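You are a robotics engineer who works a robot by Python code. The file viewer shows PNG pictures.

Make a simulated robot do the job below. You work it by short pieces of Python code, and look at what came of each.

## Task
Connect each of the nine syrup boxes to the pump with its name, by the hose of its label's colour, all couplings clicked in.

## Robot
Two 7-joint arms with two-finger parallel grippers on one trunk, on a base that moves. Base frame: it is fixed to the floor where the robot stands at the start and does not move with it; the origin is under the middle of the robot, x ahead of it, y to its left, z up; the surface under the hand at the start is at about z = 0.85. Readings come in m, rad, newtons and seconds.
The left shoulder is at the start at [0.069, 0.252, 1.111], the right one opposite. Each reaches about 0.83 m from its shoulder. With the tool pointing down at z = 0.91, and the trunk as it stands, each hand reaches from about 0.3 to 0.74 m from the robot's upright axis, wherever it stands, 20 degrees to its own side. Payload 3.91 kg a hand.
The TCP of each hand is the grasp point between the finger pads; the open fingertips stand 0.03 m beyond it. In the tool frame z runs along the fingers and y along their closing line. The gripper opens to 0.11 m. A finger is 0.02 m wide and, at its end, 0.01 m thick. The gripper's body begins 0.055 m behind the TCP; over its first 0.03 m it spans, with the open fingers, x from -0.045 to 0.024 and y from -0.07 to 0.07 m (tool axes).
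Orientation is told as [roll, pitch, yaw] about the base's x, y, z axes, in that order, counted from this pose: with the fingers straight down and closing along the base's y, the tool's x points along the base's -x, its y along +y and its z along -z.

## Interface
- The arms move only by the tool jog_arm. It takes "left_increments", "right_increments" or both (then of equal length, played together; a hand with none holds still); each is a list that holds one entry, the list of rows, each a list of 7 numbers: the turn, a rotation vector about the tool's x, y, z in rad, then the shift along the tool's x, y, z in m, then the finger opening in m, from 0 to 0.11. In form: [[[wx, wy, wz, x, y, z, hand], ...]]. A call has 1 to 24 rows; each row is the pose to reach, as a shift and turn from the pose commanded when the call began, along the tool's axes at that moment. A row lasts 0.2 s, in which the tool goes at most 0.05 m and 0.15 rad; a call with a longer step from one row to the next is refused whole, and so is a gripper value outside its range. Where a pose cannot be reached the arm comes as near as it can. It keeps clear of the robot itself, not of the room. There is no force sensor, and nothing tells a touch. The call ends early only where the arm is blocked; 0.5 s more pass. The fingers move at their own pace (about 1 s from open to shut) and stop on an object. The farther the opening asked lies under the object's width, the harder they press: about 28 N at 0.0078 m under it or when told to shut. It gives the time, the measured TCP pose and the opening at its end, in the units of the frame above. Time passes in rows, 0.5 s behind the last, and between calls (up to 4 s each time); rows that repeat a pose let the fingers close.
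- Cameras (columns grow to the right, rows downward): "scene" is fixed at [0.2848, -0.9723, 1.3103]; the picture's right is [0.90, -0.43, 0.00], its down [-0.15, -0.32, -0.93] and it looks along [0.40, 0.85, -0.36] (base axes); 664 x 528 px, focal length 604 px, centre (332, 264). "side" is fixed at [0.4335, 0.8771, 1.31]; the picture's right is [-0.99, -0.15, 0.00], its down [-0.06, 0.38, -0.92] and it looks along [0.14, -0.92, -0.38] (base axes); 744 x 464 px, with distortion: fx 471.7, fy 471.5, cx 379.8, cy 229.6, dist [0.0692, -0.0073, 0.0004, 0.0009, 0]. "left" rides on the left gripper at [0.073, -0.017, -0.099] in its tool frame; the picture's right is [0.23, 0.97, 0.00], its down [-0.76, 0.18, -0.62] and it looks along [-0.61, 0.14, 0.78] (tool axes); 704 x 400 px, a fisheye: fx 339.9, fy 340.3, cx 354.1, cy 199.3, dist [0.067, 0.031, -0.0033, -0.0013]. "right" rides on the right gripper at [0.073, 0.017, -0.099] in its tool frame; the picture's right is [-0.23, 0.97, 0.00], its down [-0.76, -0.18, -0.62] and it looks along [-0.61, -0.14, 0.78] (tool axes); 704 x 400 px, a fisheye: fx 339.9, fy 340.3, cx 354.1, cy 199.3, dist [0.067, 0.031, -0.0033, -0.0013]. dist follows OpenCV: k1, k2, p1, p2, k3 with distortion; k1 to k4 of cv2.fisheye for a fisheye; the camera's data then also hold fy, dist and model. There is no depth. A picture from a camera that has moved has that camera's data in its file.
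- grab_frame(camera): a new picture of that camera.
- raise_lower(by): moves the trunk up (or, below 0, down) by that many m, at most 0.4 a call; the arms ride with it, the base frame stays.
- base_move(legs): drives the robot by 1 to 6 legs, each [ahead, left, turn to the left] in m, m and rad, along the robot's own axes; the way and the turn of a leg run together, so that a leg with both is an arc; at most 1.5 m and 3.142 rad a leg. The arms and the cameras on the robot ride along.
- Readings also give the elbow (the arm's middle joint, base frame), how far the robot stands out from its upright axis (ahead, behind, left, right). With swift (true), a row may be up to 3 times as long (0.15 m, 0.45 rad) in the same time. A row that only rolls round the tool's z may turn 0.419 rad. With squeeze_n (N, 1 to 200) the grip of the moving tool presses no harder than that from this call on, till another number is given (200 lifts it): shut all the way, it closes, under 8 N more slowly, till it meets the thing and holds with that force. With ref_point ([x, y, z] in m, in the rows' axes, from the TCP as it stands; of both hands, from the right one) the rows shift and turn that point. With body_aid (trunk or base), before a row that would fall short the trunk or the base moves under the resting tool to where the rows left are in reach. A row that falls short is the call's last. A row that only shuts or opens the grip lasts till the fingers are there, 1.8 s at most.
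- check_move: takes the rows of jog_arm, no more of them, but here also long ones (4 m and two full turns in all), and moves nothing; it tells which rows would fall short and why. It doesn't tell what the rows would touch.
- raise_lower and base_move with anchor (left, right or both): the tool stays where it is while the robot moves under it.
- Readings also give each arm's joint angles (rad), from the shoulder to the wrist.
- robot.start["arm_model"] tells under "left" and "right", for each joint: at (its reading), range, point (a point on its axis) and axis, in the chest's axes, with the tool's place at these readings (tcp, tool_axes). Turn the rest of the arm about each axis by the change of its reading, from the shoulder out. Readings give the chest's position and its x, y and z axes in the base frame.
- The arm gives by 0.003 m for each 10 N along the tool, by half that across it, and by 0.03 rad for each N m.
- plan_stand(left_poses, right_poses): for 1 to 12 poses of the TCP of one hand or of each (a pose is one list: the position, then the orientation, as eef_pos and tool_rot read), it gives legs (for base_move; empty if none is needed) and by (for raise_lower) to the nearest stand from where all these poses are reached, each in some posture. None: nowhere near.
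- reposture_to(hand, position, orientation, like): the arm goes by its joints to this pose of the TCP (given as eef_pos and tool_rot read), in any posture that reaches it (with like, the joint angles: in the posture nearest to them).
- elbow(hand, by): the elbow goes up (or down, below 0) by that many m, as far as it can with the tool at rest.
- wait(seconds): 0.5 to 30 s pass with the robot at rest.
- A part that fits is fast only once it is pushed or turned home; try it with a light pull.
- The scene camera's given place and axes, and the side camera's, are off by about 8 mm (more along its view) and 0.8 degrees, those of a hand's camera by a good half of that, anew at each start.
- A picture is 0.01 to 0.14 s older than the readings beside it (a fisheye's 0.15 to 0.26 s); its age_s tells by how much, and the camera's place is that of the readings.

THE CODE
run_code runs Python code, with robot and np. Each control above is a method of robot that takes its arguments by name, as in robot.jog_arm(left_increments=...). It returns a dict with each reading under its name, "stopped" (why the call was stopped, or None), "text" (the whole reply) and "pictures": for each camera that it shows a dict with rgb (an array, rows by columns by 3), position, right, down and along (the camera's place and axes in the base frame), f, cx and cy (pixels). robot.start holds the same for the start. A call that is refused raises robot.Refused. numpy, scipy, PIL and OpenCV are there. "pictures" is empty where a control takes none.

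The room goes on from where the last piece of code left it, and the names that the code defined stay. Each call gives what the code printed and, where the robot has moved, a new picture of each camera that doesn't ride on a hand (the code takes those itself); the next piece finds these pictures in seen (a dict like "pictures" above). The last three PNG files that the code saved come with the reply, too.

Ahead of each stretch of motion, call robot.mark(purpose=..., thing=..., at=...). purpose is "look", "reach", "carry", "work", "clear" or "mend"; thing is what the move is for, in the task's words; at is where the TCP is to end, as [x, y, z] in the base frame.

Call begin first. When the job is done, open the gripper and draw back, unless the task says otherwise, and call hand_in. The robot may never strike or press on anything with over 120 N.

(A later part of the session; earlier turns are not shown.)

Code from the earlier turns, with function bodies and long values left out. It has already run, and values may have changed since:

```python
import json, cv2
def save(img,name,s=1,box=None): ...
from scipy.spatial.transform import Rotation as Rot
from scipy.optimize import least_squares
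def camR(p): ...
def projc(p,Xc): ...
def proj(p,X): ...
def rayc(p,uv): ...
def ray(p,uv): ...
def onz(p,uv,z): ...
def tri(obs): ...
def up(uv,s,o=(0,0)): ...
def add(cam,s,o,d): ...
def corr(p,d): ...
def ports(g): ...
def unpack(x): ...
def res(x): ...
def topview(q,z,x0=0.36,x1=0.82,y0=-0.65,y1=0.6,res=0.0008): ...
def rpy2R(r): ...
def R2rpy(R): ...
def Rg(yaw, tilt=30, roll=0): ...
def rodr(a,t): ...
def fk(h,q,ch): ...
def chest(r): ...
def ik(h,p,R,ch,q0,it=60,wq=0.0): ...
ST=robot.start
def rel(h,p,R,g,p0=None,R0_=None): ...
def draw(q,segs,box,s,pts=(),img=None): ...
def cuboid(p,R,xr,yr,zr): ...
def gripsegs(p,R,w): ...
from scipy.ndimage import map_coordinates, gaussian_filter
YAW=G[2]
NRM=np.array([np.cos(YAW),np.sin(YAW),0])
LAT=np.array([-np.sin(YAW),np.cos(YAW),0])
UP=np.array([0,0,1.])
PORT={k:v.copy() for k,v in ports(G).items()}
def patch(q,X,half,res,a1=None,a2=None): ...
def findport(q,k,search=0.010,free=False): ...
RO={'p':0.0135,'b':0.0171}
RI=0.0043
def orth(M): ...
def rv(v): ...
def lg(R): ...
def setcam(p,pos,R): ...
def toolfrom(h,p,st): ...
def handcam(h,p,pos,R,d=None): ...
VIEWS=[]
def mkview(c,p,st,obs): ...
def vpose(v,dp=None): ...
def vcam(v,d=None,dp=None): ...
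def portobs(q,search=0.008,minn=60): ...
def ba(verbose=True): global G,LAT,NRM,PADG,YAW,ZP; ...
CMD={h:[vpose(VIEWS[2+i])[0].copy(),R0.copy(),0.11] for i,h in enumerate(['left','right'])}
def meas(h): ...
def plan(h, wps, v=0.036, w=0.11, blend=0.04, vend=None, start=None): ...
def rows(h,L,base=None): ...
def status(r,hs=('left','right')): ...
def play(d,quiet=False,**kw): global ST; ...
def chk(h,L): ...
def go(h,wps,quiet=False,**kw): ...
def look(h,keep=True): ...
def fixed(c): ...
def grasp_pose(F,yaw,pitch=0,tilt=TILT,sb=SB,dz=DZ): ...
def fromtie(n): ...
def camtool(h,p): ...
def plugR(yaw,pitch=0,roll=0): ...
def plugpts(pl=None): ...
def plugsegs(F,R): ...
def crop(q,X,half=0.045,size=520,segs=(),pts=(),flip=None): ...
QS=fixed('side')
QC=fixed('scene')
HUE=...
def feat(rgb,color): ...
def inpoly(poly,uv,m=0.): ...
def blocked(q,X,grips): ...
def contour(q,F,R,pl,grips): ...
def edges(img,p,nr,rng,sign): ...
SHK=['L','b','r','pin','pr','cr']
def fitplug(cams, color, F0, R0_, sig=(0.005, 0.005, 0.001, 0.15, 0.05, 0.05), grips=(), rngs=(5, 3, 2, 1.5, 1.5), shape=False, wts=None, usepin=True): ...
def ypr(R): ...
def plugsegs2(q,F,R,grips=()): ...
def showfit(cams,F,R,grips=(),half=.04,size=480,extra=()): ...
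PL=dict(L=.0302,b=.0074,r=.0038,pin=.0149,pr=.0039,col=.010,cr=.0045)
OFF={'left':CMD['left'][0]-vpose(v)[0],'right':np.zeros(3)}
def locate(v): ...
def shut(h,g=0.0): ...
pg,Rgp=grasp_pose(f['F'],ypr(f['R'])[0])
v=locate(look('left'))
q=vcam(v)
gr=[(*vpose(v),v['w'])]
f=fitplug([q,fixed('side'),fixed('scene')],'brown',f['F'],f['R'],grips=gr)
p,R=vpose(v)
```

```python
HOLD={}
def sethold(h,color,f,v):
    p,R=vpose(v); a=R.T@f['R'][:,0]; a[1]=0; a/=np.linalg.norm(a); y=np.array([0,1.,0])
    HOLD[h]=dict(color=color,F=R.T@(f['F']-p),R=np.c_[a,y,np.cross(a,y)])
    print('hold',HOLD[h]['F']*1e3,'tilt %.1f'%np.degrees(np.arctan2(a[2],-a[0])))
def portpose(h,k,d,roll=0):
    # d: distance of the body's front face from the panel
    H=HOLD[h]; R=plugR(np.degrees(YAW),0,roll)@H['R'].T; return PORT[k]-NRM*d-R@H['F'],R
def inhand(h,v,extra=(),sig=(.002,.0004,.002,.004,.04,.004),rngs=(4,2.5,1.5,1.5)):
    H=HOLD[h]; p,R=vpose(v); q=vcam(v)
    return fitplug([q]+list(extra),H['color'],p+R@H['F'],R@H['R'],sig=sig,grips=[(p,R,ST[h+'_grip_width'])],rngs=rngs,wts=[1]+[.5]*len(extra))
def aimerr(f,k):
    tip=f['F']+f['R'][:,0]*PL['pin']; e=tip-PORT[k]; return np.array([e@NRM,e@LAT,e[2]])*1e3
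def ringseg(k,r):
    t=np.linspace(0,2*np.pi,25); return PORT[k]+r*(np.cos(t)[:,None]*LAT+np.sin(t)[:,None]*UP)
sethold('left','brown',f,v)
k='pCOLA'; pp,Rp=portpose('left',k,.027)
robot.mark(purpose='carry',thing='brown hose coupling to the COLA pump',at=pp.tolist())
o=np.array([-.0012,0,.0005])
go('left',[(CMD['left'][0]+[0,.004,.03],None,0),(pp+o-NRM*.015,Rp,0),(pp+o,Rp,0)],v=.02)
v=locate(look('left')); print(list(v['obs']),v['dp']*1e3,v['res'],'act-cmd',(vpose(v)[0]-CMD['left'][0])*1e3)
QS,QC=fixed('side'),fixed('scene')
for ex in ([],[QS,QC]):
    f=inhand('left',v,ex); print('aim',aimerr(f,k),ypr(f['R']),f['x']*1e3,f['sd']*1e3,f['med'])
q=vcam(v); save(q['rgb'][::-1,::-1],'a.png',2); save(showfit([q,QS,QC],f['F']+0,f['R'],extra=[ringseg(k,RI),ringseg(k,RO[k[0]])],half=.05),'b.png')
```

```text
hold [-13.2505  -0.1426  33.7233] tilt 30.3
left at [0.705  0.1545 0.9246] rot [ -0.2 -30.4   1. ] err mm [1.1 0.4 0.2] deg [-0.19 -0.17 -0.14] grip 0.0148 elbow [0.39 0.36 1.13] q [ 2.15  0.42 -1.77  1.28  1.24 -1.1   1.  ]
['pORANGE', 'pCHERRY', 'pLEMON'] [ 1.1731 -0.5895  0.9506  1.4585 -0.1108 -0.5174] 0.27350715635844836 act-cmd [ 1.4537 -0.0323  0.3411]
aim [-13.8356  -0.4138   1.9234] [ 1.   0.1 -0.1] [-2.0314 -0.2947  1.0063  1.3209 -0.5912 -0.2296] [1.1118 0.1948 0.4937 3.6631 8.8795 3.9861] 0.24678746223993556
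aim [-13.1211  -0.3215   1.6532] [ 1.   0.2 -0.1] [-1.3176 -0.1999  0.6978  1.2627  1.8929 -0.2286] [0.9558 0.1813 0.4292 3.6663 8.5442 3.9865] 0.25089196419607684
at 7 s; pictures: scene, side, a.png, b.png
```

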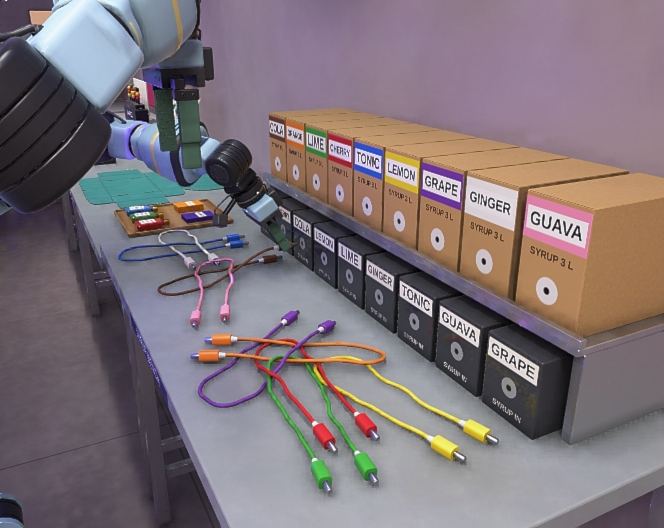

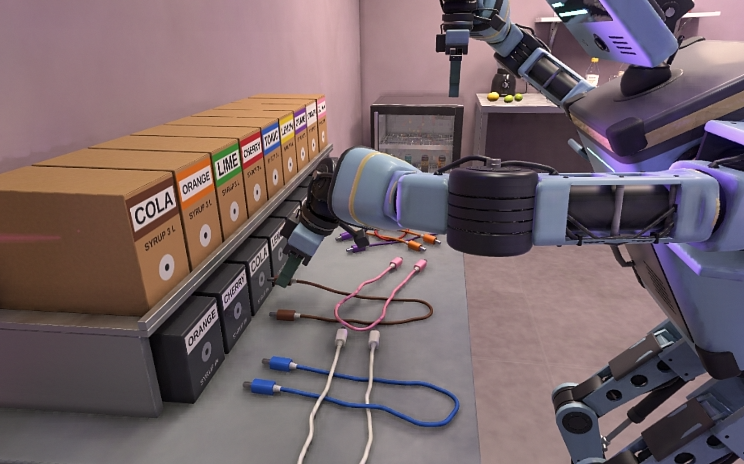

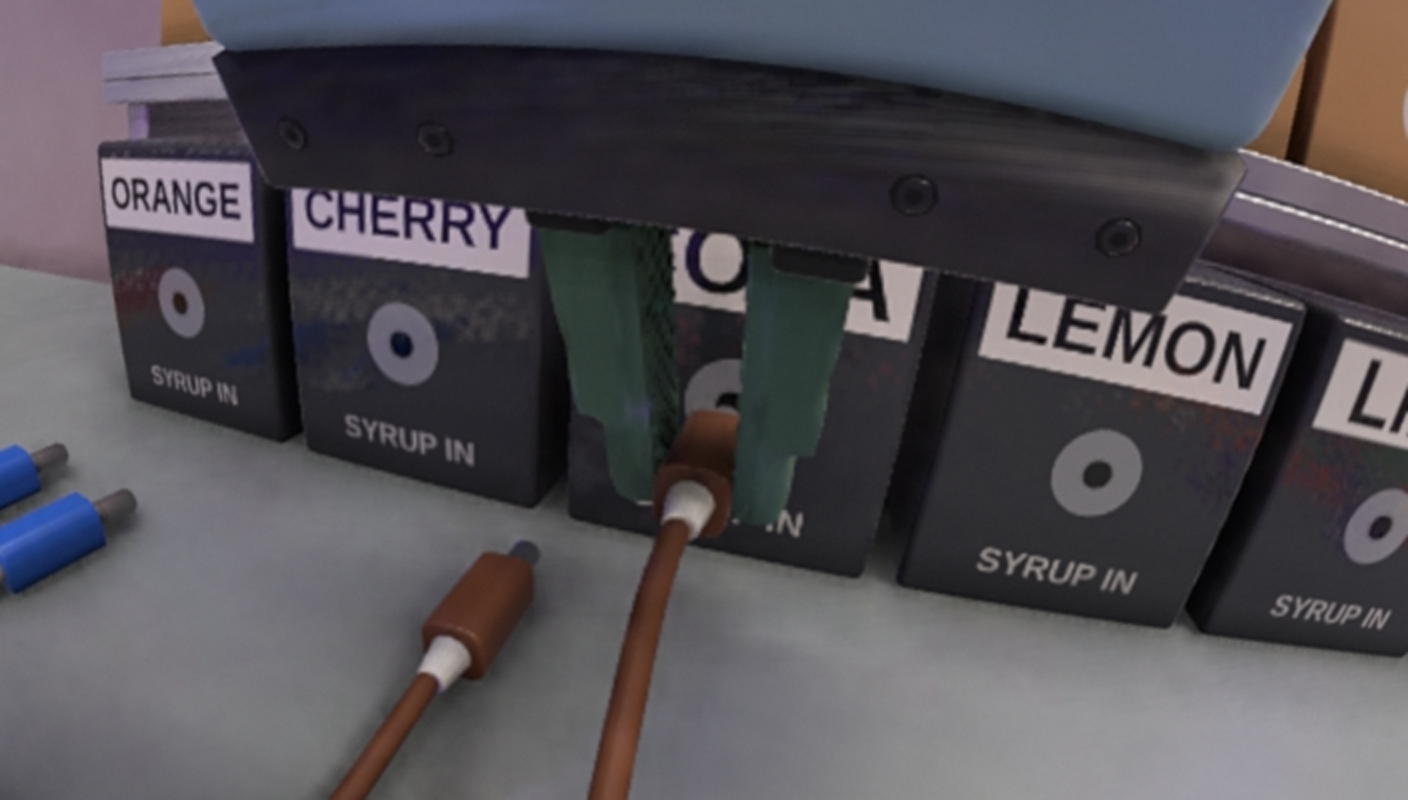

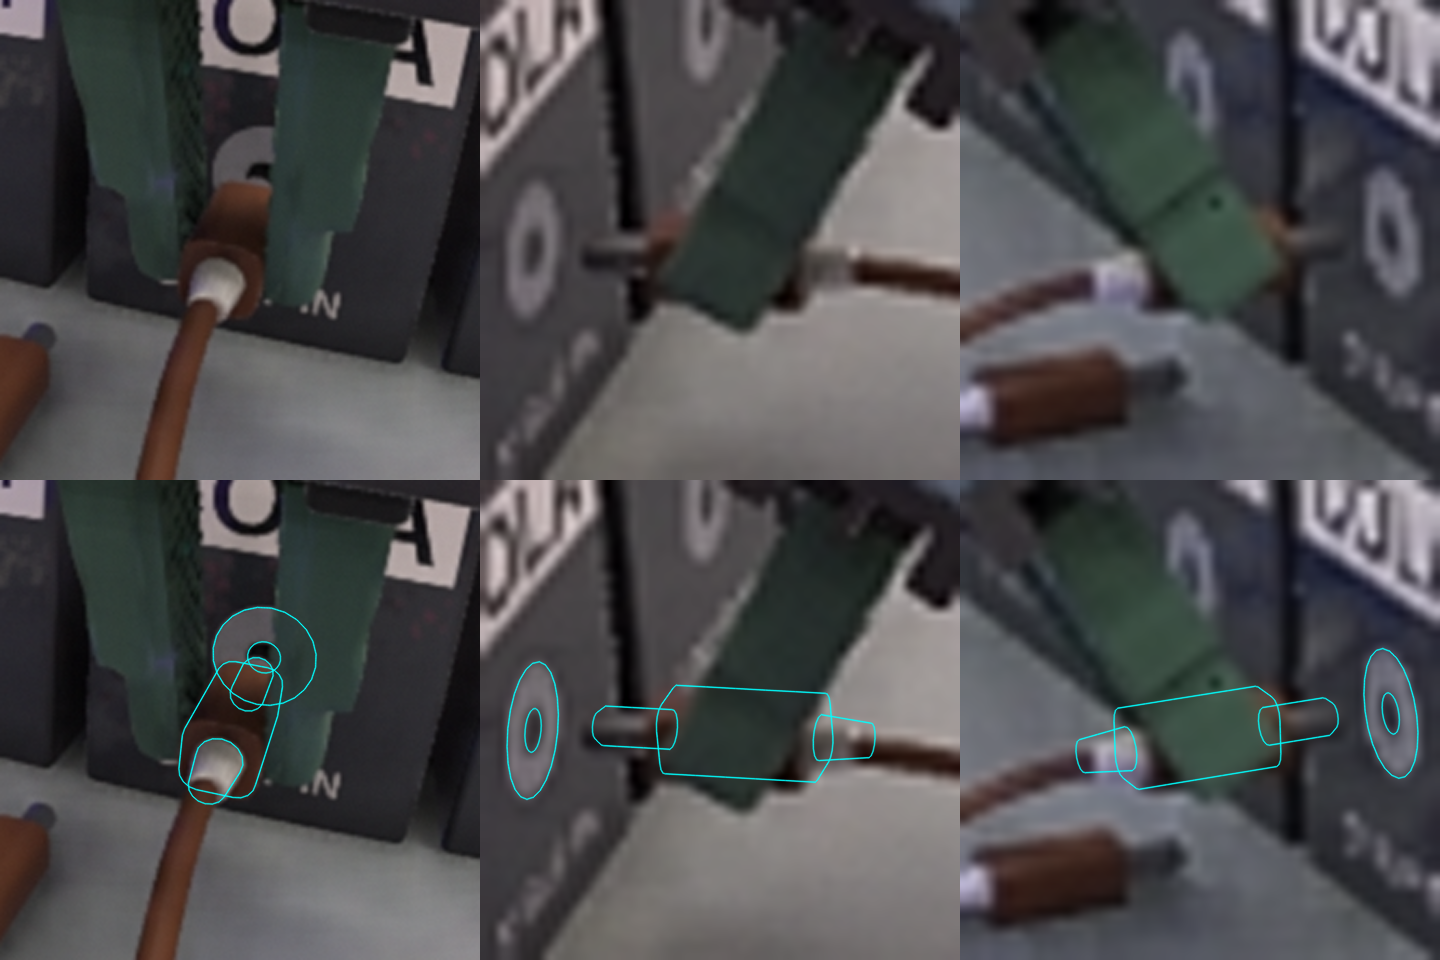

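```python
def depth(h,v,k):
    H=HOLD[h]; p,R=vpose(v); e=p+R@H['F']-PORT[k]; return np.array([e@NRM,e@LAT,e[2]])*1e3
print(depth('left',v,k))
o=CMD['left'][0]-vpose(v)[0]
robot.mark(purpose='work',thing='press the brown coupling into the COLA pump',at=portpose('left',k,0)[0].tolist())
go('left',[(portpose('left',k,.018)[0]+o,None,0),(portpose('left',k,-.003)[0]+o,None,0)],v=.006,blend=.003)
v=locate(look('left',False)); print(list(v['obs']),v['dp']*1e3,v['res'],'act-cmd',(vpose(v)[0]-CMD['left'][0])*1e3,'face',depth('left',v,k))
QS,QC=fixed('side'),fixed('scene')
f=inhand('left',v,[QS,QC]); print('aim',aimerr(f,k),ypr(f['R']),f['x']*1e3,f['med'])
q=vcam(v); save(showfit([q,QS,QC],f['F']+0,f['R'],extra=[ringseg(k,RI),ringseg(k,RO[k[0]])],half=.05),'b.png')
```

```text
[-26.7016  -0.118    0.8993]
left at [0.7315 0.1545 0.9242] rot [ -0.2 -30.1   1. ] err mm [-2.1 -0.2  0.7] deg [-0.15  0.17 -0.11] grip 0.0148 elbow [0.39 0.34 1.12] q [ 2.12  0.35 -1.74  1.1   1.28 -1.09  0.88]
['pORANGE', 'pCHERRY', 'pLEMON'] [-1.794   0.234   0.8568  1.6046  0.026  -0.2268] 0.21720686500464126 act-cmd [-4.5086 -0.1213  0.6825] face [-3.0619 -0.0581  0.2172]
aim [10.098  -0.3686  1.2922] [ 1.   0.  -0.1] [-1.7443 -0.3048  1.0571  0.7696  5.0346 -0.1307] 0.20722563532446367
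at 9 s; pictures: scene, side, b.png
```

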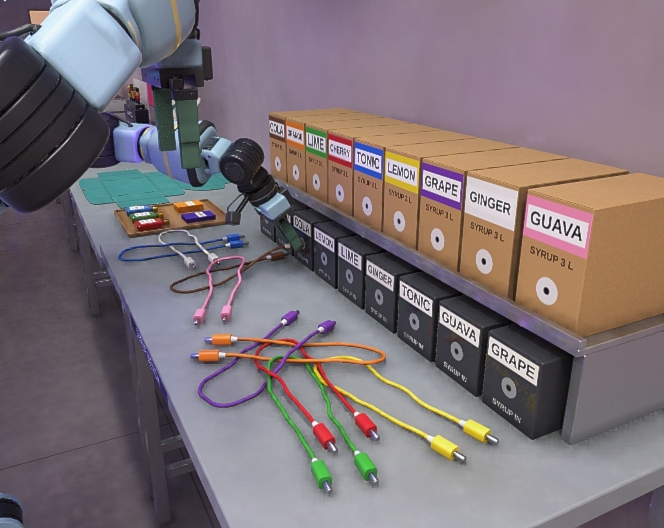

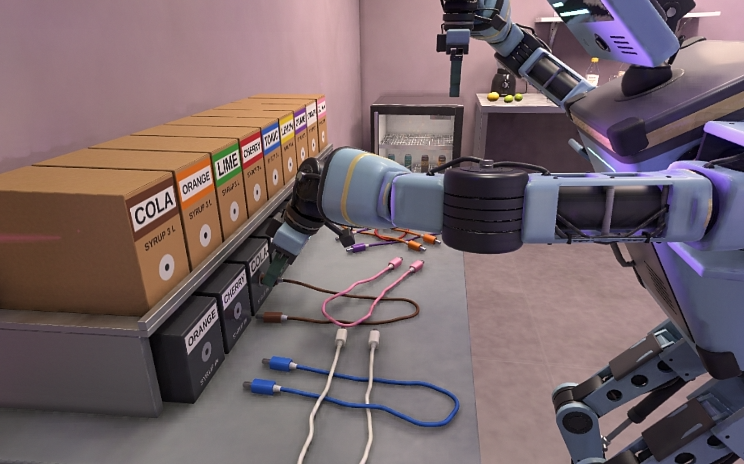

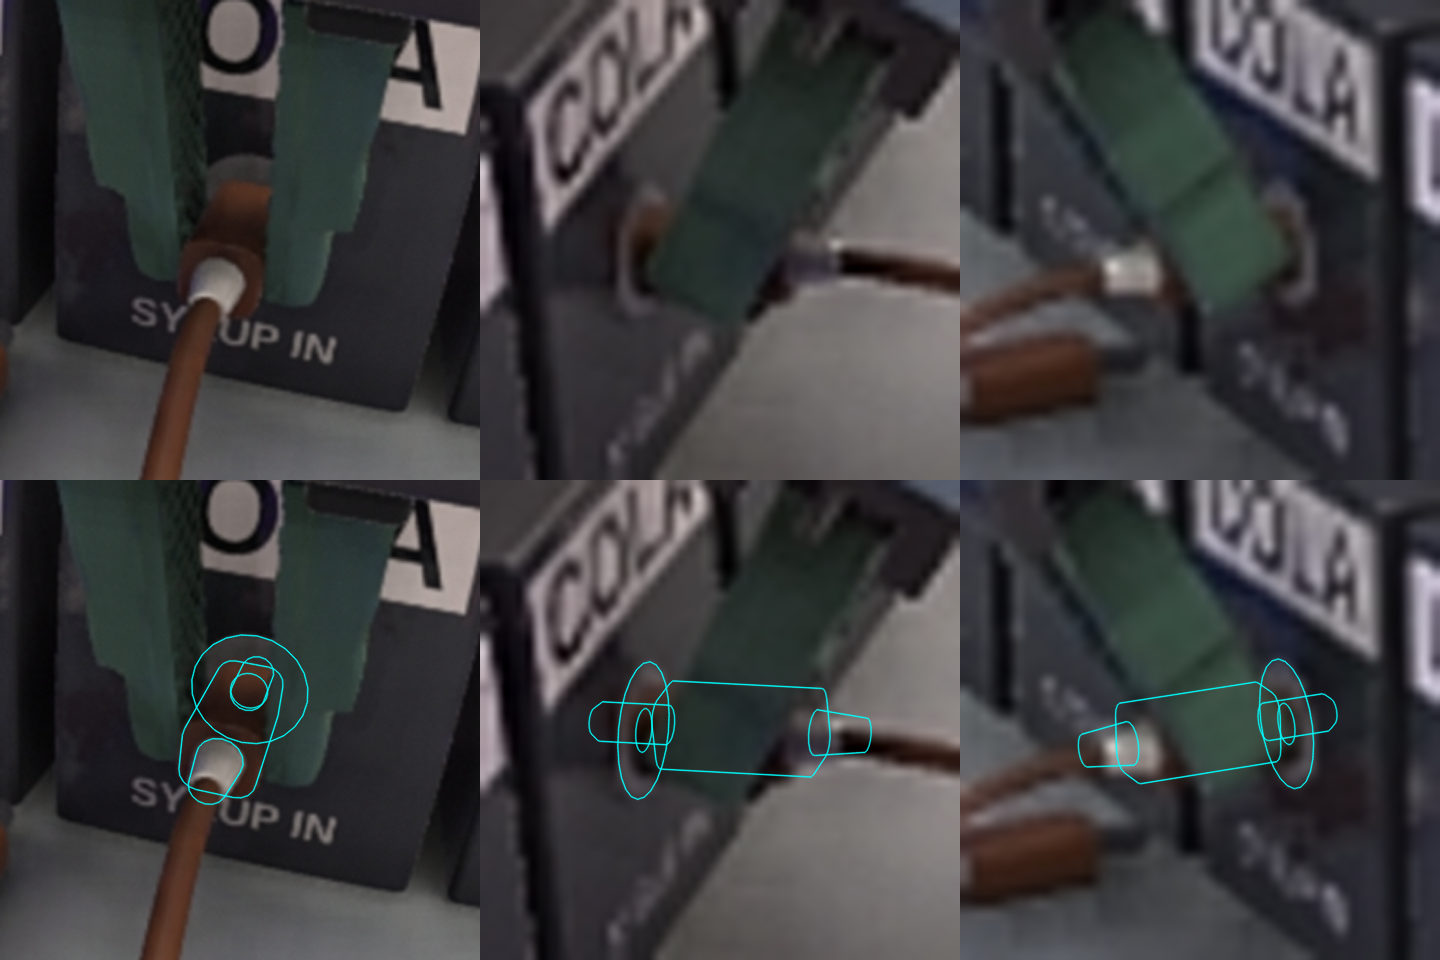

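```python
old=v
for i in range(2):
    v=locate(look('left',False)); print(v['p']['age_s'],list(v['obs']),v['dp']*1e3,v['res'],'cam tool',camtool('left',v['p'])[0],'face',depth('left',v,k))
    print({kk:(v['obs'][kk]-old['obs'][kk]).round(2) for kk in v['obs'] if kk in old['obs']})
print(camtool('left',old['p'])[0],meas('left')[0],CMD['left'][0])
QS,QC=fixed('side'),fixed('scene'); q=vcam(v); p,R=vpose(v); H=HOLD['left']
save(showfit([q,QS,QC],p+R@H['F'],R@H['R'],extra=[ringseg(k,RI),ringseg(k,RO[k[0]])],half=.04),'b.png')
```

```text
0.23 ['pORANGE', 'pCHERRY', 'pLEMON'] [-1.7977  0.2327  0.8577  1.5987  0.0259 -0.2253] 0.21785849547509883 cam tool [0.7303 0.1542 0.9224] face [-3.0656 -0.0595  0.2181]
{'pORANGE': array([-0.,  0.]), 'pCHERRY': array([-0.,  0.]), 'pLEMON': array([0.01, 0.  ])}
0.23 ['pORANGE', 'pCHERRY', 'pLEMON'] [-1.7956  0.2317  0.8586  1.6045  0.0259 -0.2211] 0.22296413679791272 cam tool [0.7303 0.1542 0.9224] face [-3.0636 -0.0602  0.219 ]
{'pORANGE': array([-0.  , -0.01]), 'pCHERRY': array([0., 0.]), 'pLEMON': array([ 0.01, -0.  ])}
[0.7303 0.1542 0.9224] [0.7315 0.1545 0.9242] [0.7336 0.1547 0.9235]
at 9 s; pictures: b.png
```

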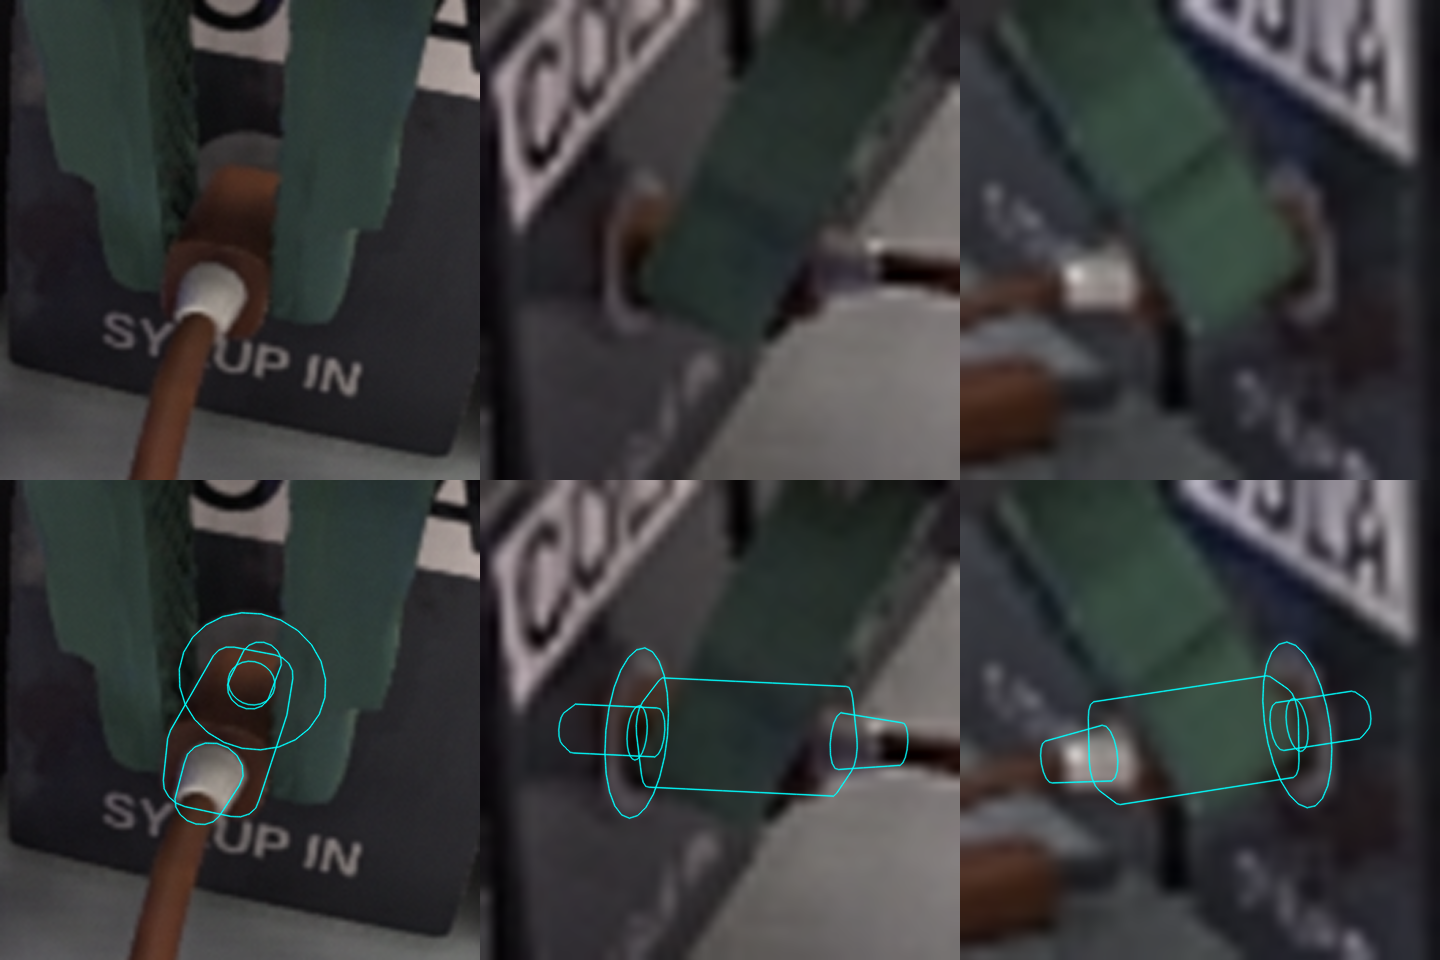

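```python
def settle():
    global ST
    ST=robot.wait(seconds=0.5); return ST
print(ST['clock']); settle(); print(ST['clock']); status(ST,['left'])
v=locate(look('left',False)); print(list(v['obs']),v['dp']*1e3,v['res'],'cam tool',camtool('left',v['p'])[0],'face',depth('left',v,k),'act-cmd',(vpose(v)[0]-CMD['left'][0])*1e3)
QS,QC=fixed('side'),fixed('scene'); q=vcam(v); p,R=vpose(v); H=HOLD['left']
save(showfit([q,QS,QC],p+R@H['F'],R@H['R'],extra=[ringseg(k,RI),ringseg(k,RO[k[0]])],half=.04),'b.png')
```

```text
9.1
9.6
left at [0.7315 0.1545 0.9242] rot [ -0.1 -30.1   1.1] err mm [-2.1 -0.2  0.7] deg [-0.1   0.17  0.03] grip 0.0148 elbow [0.39 0.34 1.12] q [ 2.12  0.35 -1.74  1.1   1.28 -1.09  0.88]
['pORANGE', 'pCHERRY', 'pLEMON'] [ 1.1124  0.0887  0.8347  1.2706 -0.0638 -0.7086] 0.19303756811459039 cam tool [0.7303 0.1542 0.9224] face [-0.1465 -0.1494  0.1878] act-cmd [-1.6036 -0.1857  0.6384]
at 10 s; pictures: scene, side, b.png
```

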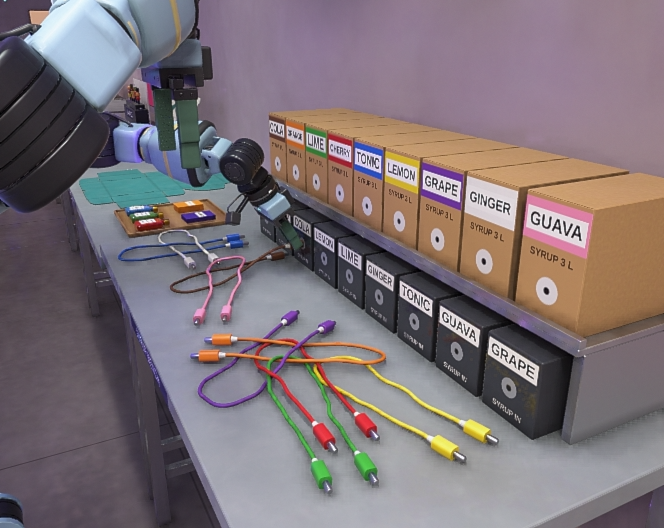

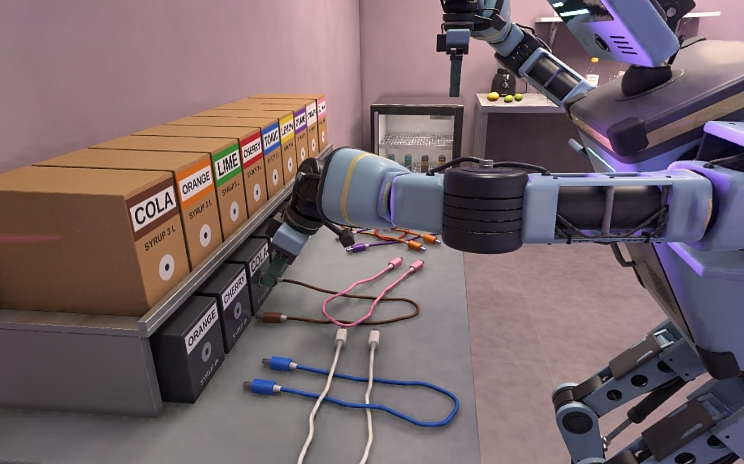

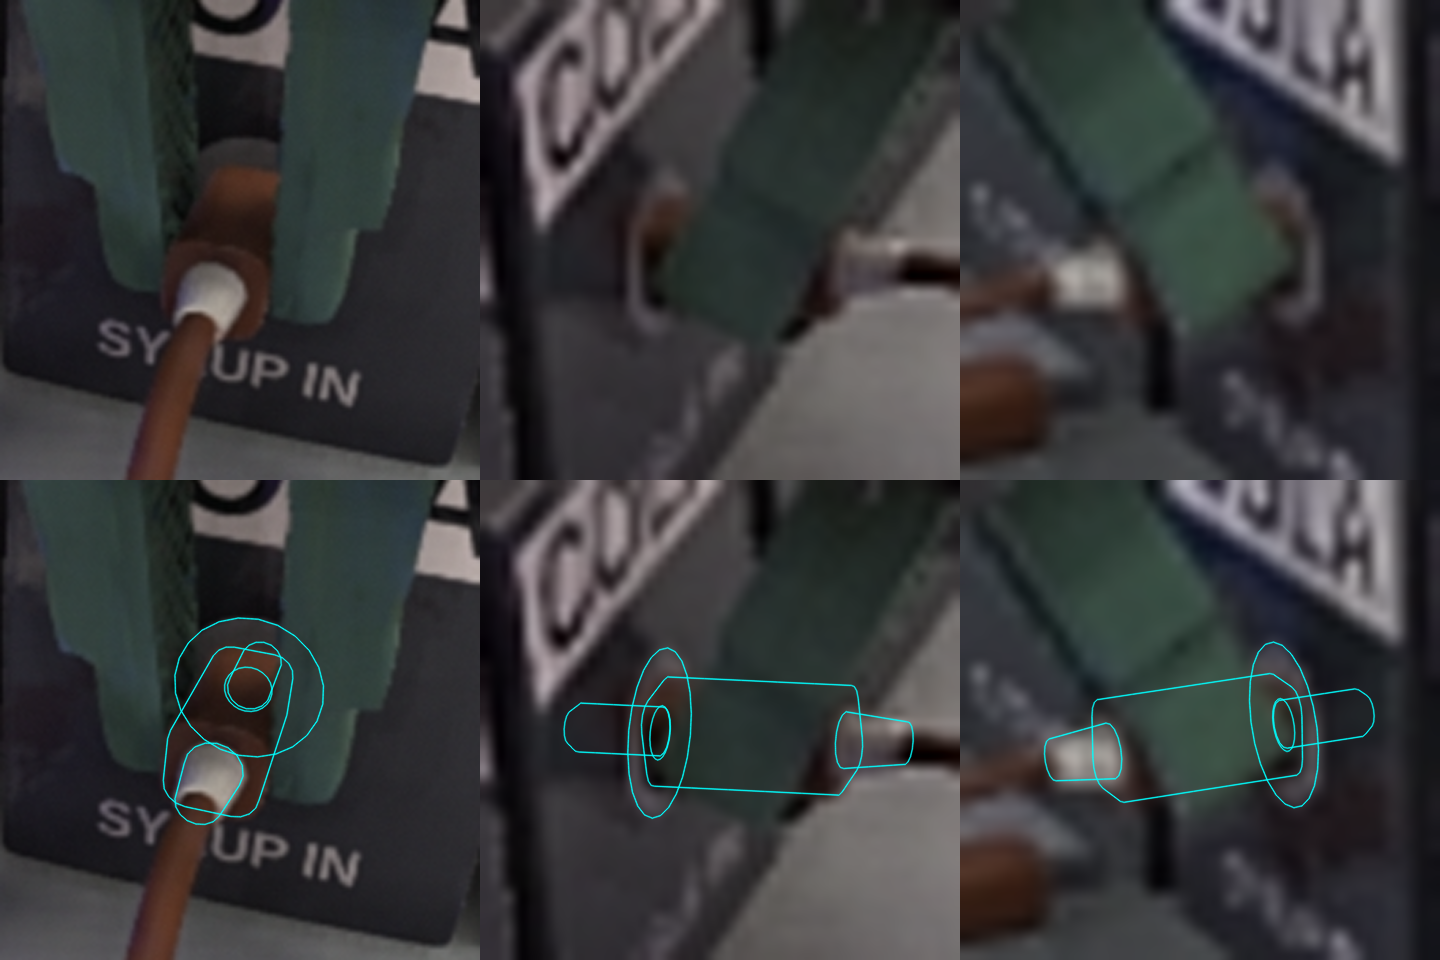

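```python
del VIEWS[4:]; VIEWS.append(v)
robot.mark(purpose='work',thing='light pull on the brown coupling',at=portpose('left',k,0)[0].tolist())
go('left',[(CMD['left'][0]-NRM*.0048,None,0)],v=.003)
settle()
v=locate(look('left',False)); print(list(v['obs']),v['dp']*1e3,v['res'],'face',depth('left',v,k),'act-cmd',(vpose(v)[0]-CMD['left'][0])*1e3)
f=inhand('left',v); print(f['x']*1e3)
```

```text
left at [0.7314 0.1544 0.924 ] rot [ -0.2 -30.4   1.1] err mm [ 2.6 -0.2  0.5] deg [-0.15 -0.12  0.06] grip 0.0148 elbow [0.39 0.34 1.12] q [ 2.12  0.36 -1.74  1.12  1.27 -1.09  0.9 ]
['pORANGE', 'pCHERRY', 'pLEMON'] [ 1.1926  0.0426  0.6438  1.8073 -0.053  -0.6215] 0.2641225057153065 face [-0.1875 -0.1366  0.1684] act-cmd [ 3.0426 -0.1181  0.4773]
[-2.2743 -0.3946  1.2423  0.8894  1.6871 -0.1786]
at 11 s; pictures: scene, side
```

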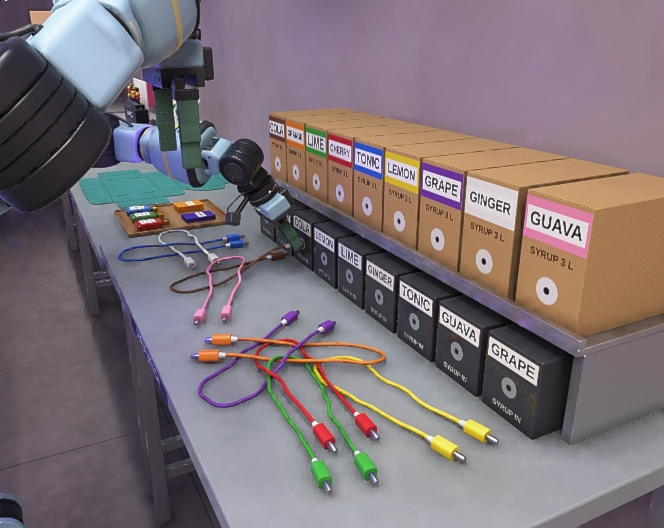

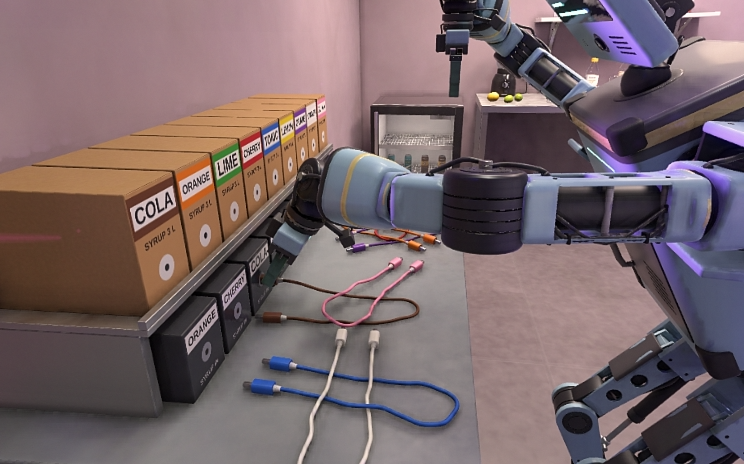

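```python
DONE=['pCOLA']
def track(h,L,q0,ch):
    q=np.array(q0); out=[]
    for p,R,g in L:
        q,e,pts=ik(h,p,R,ch,q); out.append((q,e,pts))
    return out
def nominal(k,d=0): 
    R=Rg(np.degrees(YAW)); return PORT[k]-NRM*d-R@np.array([-.0132,0,.0337]),R
picks={'yellow1':([.667,-.516,.859],-77),'green1':([.509,-.493,.859],-98),'green2':([.561,-.503,.859],-96),'red1':([.541,-.436,.859],-88),'red2':([.598,-.437,.859],-89),'orange1':([.456,-.153,.859],150),'orange2':([.489,-.11,.859],149),'purple1':([.688,-.143,.859],35),'pink':([.55,-.02,.859],-100),'white2':([.592,.236,.859],-85),'blue1':([.682,.328,.859],-5)}
for bx in (0.08,):
  for h in ('right','left'):
    for n,(F,yw) in picks.items():
        p,R=grasp_pose(np.array(F),yw); p=p-[bx,0,0]
        L=plan(h,[(CMD[h][0]+[-.05,0,.05],None,.03),(p+[0,0,.12],R,.03),(p,R,.03)]); print(bx,h,n,chk(h,L)[:170])
    for kk in ['pLEMON','bCHERRY','bTONIC','pGINGER','bLEMON','pTONIC','pCOLA']:
        p,R=nominal(kk,-.004); p=p-[bx,0,0]
        L=plan(h,[(CMD[h][0]+[-.05,0,.05],None,.03),(p+[-.06,0,.02],R,.03),(p,R,.03)]); print(bx,h,kk,chk(h,L)[:120])
save(np.clip(QC['rgb']*2.0,0,255).astype(np.uint8),'a.png',3,(0,220,260,528))
save(np.vstack([topview(fixed(c),.854) for c in ['scene','side']]),'b.png')
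```

```text
0.08 right yellow1 every row is in reach
0.08 right green1 every row is in reach
0.08 right green2 every row is in reach
0.08 right red1 every row is in reach
0.08 right red2 every row is in reach
0.08 right orange1 every row is in reach
0.08 right orange2 every row is in reach
0.08 right purple1 every row is in reach
0.08 right pink right hand would fall short: row 19, 21, 22, 23 (row 19: the arm would meet the robot's body; short by 0.008 m and 0.017 rad; another posture of the arm reaches the last 
0.08 right white2 right hand would fall short: row 13, 14, 15, 16, 17, 18, 19, 20, 21, 22, 23 (row 13: the arm would meet the robot's body; short by 0.017 m and 0.052 rad; no clear posture
0.08 right blue1 right hand would fall short: row 14, 15, 16, 17, 18, 19, 20, 21, 22, 23, 24 (row 14: the arm would meet the other arm; short by 0.037 m and 0.035 rad; no clear posture re
0.08 right pLEMON every row is in reach
0.08 right bCHERRY right hand would fall short: row 15, 16, 17 (row 15: the arm would meet the other arm; short by 0.018 m and 0.017 rad; t
0.08 right bTONIC every row is in reach
0.08 right pGINGER every row is in reach
0.08 right bLEMON every row is in reach
0.08 right pTONIC every row is in reach
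0.08 right pCOLA right hand would fall short: row 17, 18, 19, 20, 21 (row 17: the arm would meet the other arm; short by 0.024 m and 0.01
0.08 left yellow1 left hand would fall short: row 12, 13, 14, 15, 16, 17, 18, 19, 20, 21, 22, 23, 24 (row 12: the arm would meet the robot's body; short by 0.004 m and 0.017 rad; no clear 
0.08 left green1 left hand would fall short: row 14, 15, 16, 17, 18, 19, 20, 21, 22, 23, 24 (row 14: the arm would meet the robot's body; short by 0.032 m and 0.087 rad; no clear posture 
0.08 left green2 left hand would fall short: row 13, 14, 15, 16, 17, 18, 19, 20, 21, 22, 23, 24 (row 13: the arm would meet the robot's body; short by 0.021 m and 0.052 rad; no clear post
0.08 left red1 left hand would fall short: row 14, 15, 16, 17, 18, 19, 20, 21, 22, 23 (row 14: the arm would meet the robot's body; short by 0.004 m and 0.017 rad; no clear posture reac
0.08 left red2 left hand would fall short: row 14, 15, 16, 17, 18, 19, 20, 21, 22, 23 (row 14: the arm would meet the robot's body; short by 0.025 m and 0.07 rad; no clear posture reach
0.08 left orange1 left hand would fall short: row 14, 15, 16, 17, 18, 19, 20, 21, 22, 23, 24 (row 14: the arm would meet the robot's body; short by 0.015 m and 0.087 rad; no clear posture 
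0.08 left orange2 left hand would fall short: row 15, 16, 17, 18, 19, 20, 21, 22, 23, 24 (row 15: the arm would meet the robot's body; short by 0.02 m and 0.14 rad; no clear posture reache
0.08 left purple1 left hand would fall short: row 10, 11, 12, 13, 14, 15, 16 (row 10: the arm would meet the robot's body; short by 0.011 m and 0.017 rad; no clear posture reaches the last
0.08 left pink every row is in reach
0.08 left white2 every row is in reach
0.08 left blue1 every row is in reach
0.08 left pLEMON every row is in reach
0.08 left bCHERRY every row is in reach
0.08 left bTONIC every row is in reach
0.08 left pGINGER left hand would fall short: row 11, 12, 13, 14 (row 11: the arm would meet the robot's body; short by 0.004 m and 0.0 ra
0.08 left bLEMON left hand would fall short: row 10, 11, 12, 13, 14 (row 10: the arm would meet the robot's body; short by 0.006 m and 0.
0.08 left pTONIC left hand would fall short: row 11, 12, 13, 14, 15, 16, 17 (row 11: the arm would meet the robot's body; short by 0.02 m
0.08 left pCOLA every row is in reach
at 11 s; pictures: scene, side, a.png, b.png
```

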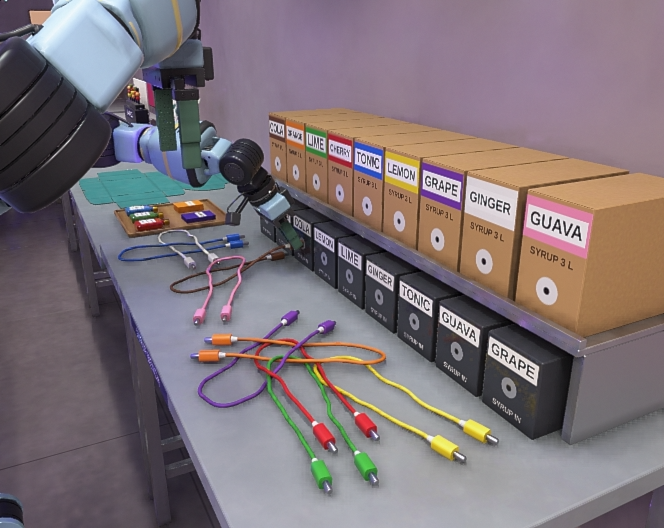

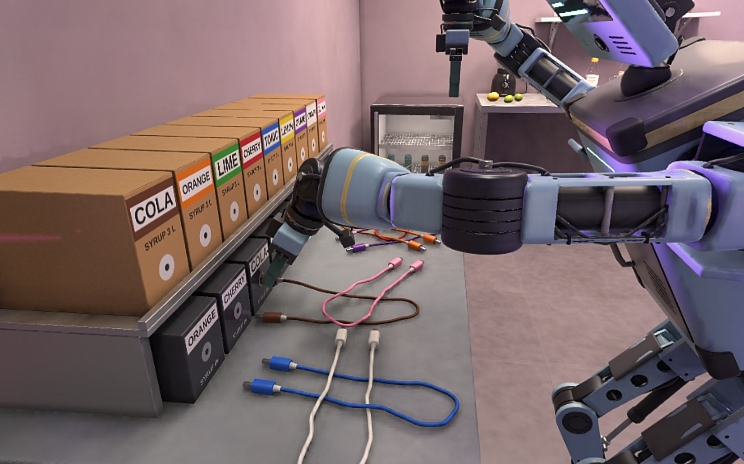

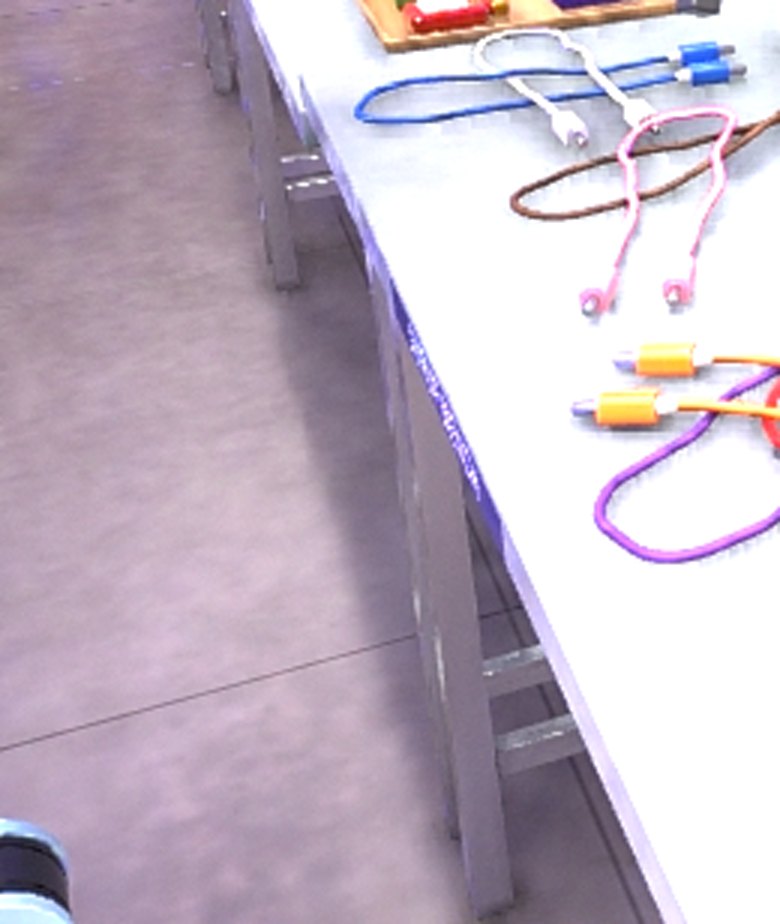

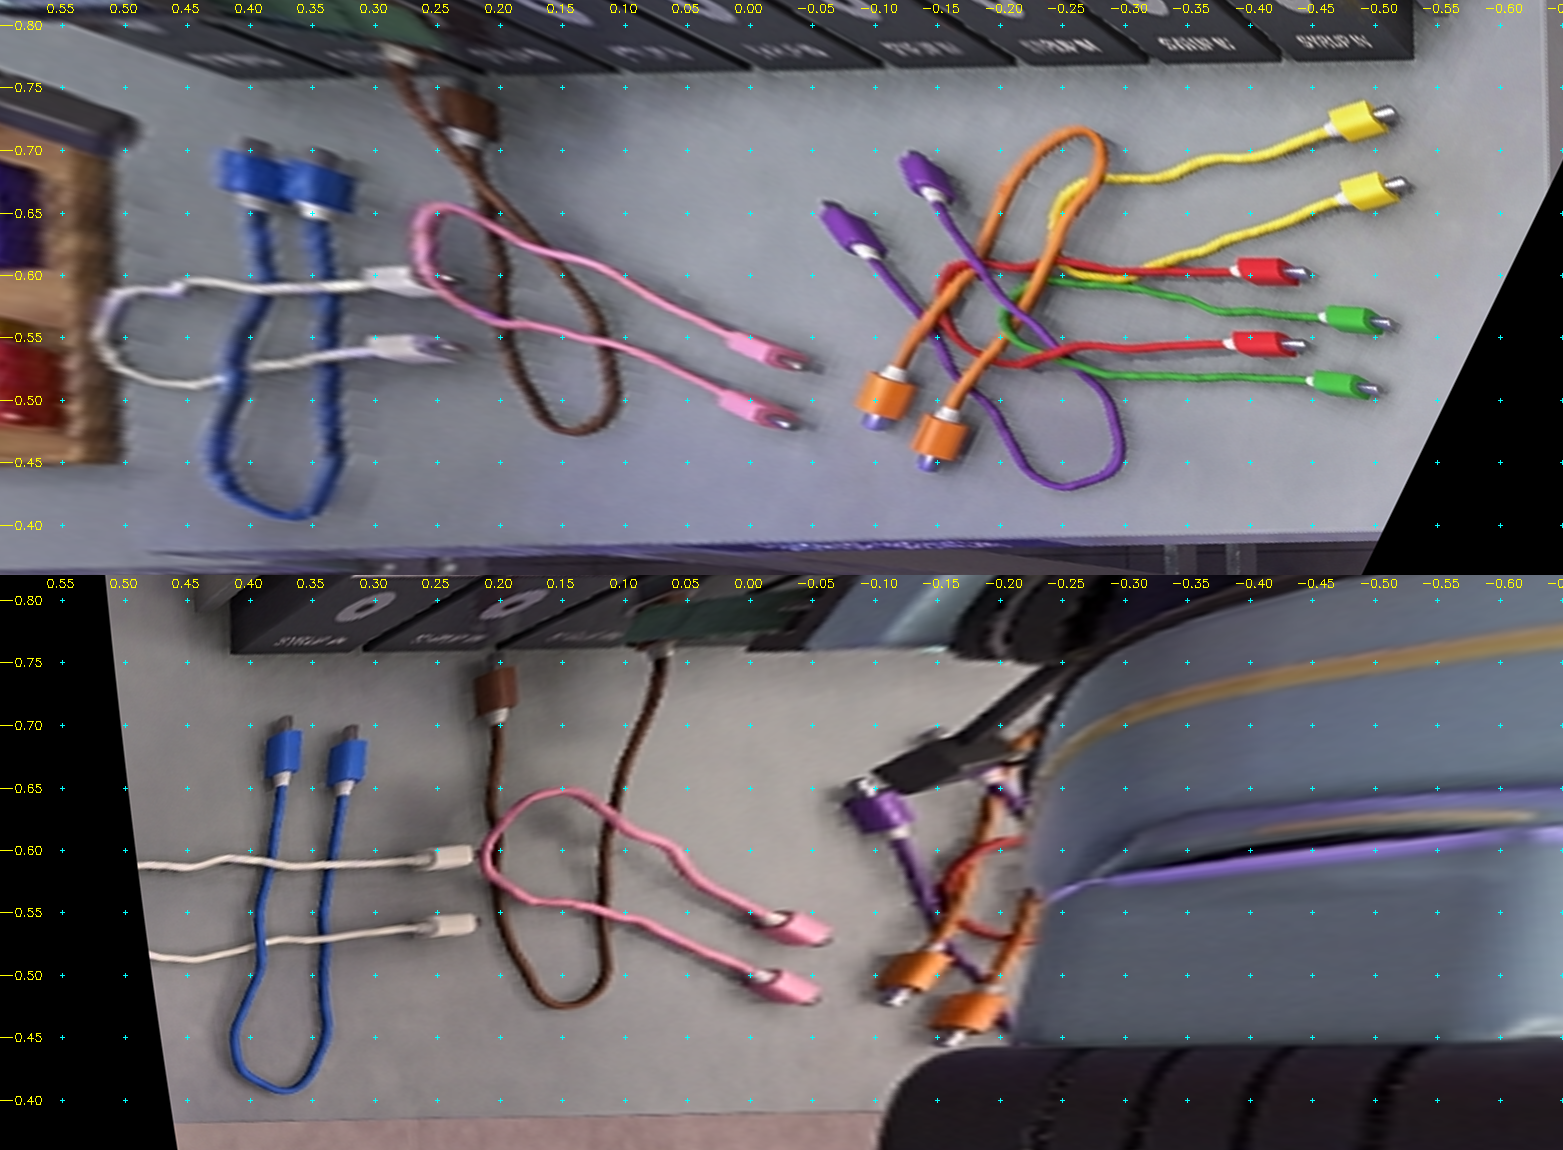

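```python
def resync():
    for h in CMD:
        p,R=meas(h); CMD[h][0],CMD[h][1]=p,R
BASE=np.array(ST['robot x, y, heading'])
def base(legs,**kw):
    global ST
    old={h:meas(h) for h in CMD}; t0=ST['clock']
    ST=robot.base_move(legs=legs,**kw)
    for h in CMD:
        p,R=meas(h); dR=R@old[h][1].T
        CMD[h][0]=p+dR@(CMD[h][0]-old[h][0]); CMD[h][1]=dR@CMD[h][1]
    print('base',ST['robot x, y, heading'],'stopped',ST['stopped'],'t %.1f'%(ST['clock']-t0),'stands',ST['stands out']); status(ST)
def release(h,wps,g=.034,up=.035,**kw):
    p,R,_=CMD[h]; L=[(p,R,g)]+plan(h,[(p-R[:,2]*up,R,g)]+wps,start=(p,R,g),**kw)
    t=chk(h,L)
    if 'short' in t: print('CHECK',t); raise RuntimeError('unreachable')
    return L
hv=np.array([.42,.30,1.17])
robot.mark(purpose='clear',thing='brown hose coupling',at=hv.tolist())
play({'left':release('left',[(hv,Rg(-10,8),.04)])})
F=np.array([.667,-.516,.859]); pg,Rgp=grasp_pose(F,-77)
robot.mark(purpose='reach',thing='yellow hose coupling',at=pg.tolist())
base([[.055,.04,0]])
print(ST['text'])
vl=locate(look('left')); vr=locate(look('right')); print(vl['dp']*1e3,vl['res'],vr['dp']*1e3,vr['res'])
save(np.vstack([topview(vcam(x),.854) for x in (vl,vr)]),'b.png')
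```

```text
left at [0.4194 0.2975 1.1698] rot [ 0.  -8.3 -9.8] err mm [-0.6 -2.5 -0.2] deg [-0.04 -0.25  0.2 ] grip 0.0398 elbow [0.22 0.52 1.22] q [ 2.7   1.04 -1.54  1.95  1.99 -1.87  0.81]
base [0.0593, 0.0406, -0.002] stopped None t 1.6 stands [0.479, 0.3, 0.592, 0.545]
left at [0.4755 0.337  1.169 ] rot [ 0.  -8.1 -9.8] err mm [-0.6 -2.5 -0.2] deg [-0.04 -0.25  0.2 ] grip 0.0398 elbow [0.28 0.56 1.23] q [ 2.7   1.04 -1.54  1.94  1.99 -1.87  0.81]
right at [ 0.4829 -0.2146  1.2126] rot [0. 0. 0.] err mm [ 0.3 -0.1  0.3] deg [0. 0. 0.] grip 0.1102 elbow [ 0.33 -0.43  1.26] q [ 2.7   0.82 -1.49  1.72  2.11 -2.01  1.04]
clock: 16.3
left_eef_pos: [0.4755, 0.337, 1.169]
left_tool_rot: [0.0, -0.142, -0.171]
left_grip_width: 0.0398
left_joint angles: [2.697, 1.04, -1.536, 1.943, 1.99, -1.873, 0.808]
left_elbow: [0.2812, 0.5646, 1.2283]
right_eef_pos: [0.4829, -0.2146, 1.2126]
right_tool_rot: [0.0, 0.0, 0.0]
right_grip_width: 0.1102
right_joint angles: [2.7, 0.819, -1.492, 1.719, 2.112, -2.009, 1.04]
right_elbow: [0.3272, -0.4336, 1.2584]
trunk travel left (down, up): [-0.375, 0.139]
robot x, y, heading: [0.0593, 0.0406, -0.002]
stands out: [0.479, 0.3, 0.592, 0.545]
chest position: [0.1067, 0.0398, 1.1211]
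chest axes: [[0.8752, 0.0001, -0.4838], [0.0, 1.0, 0.0003], [0.4838, -0.0003, 0.8752]]
[-0.1608  0.9659 -0.3302  2.1909  0.0415 -0.1343] 0.1658938114755415 [ 1.7479  0.6434  0.0568 -0.6509 -0.7897  0.6486] 0.14515011785988463
at 16 s; pictures: scene, side, b.png
```

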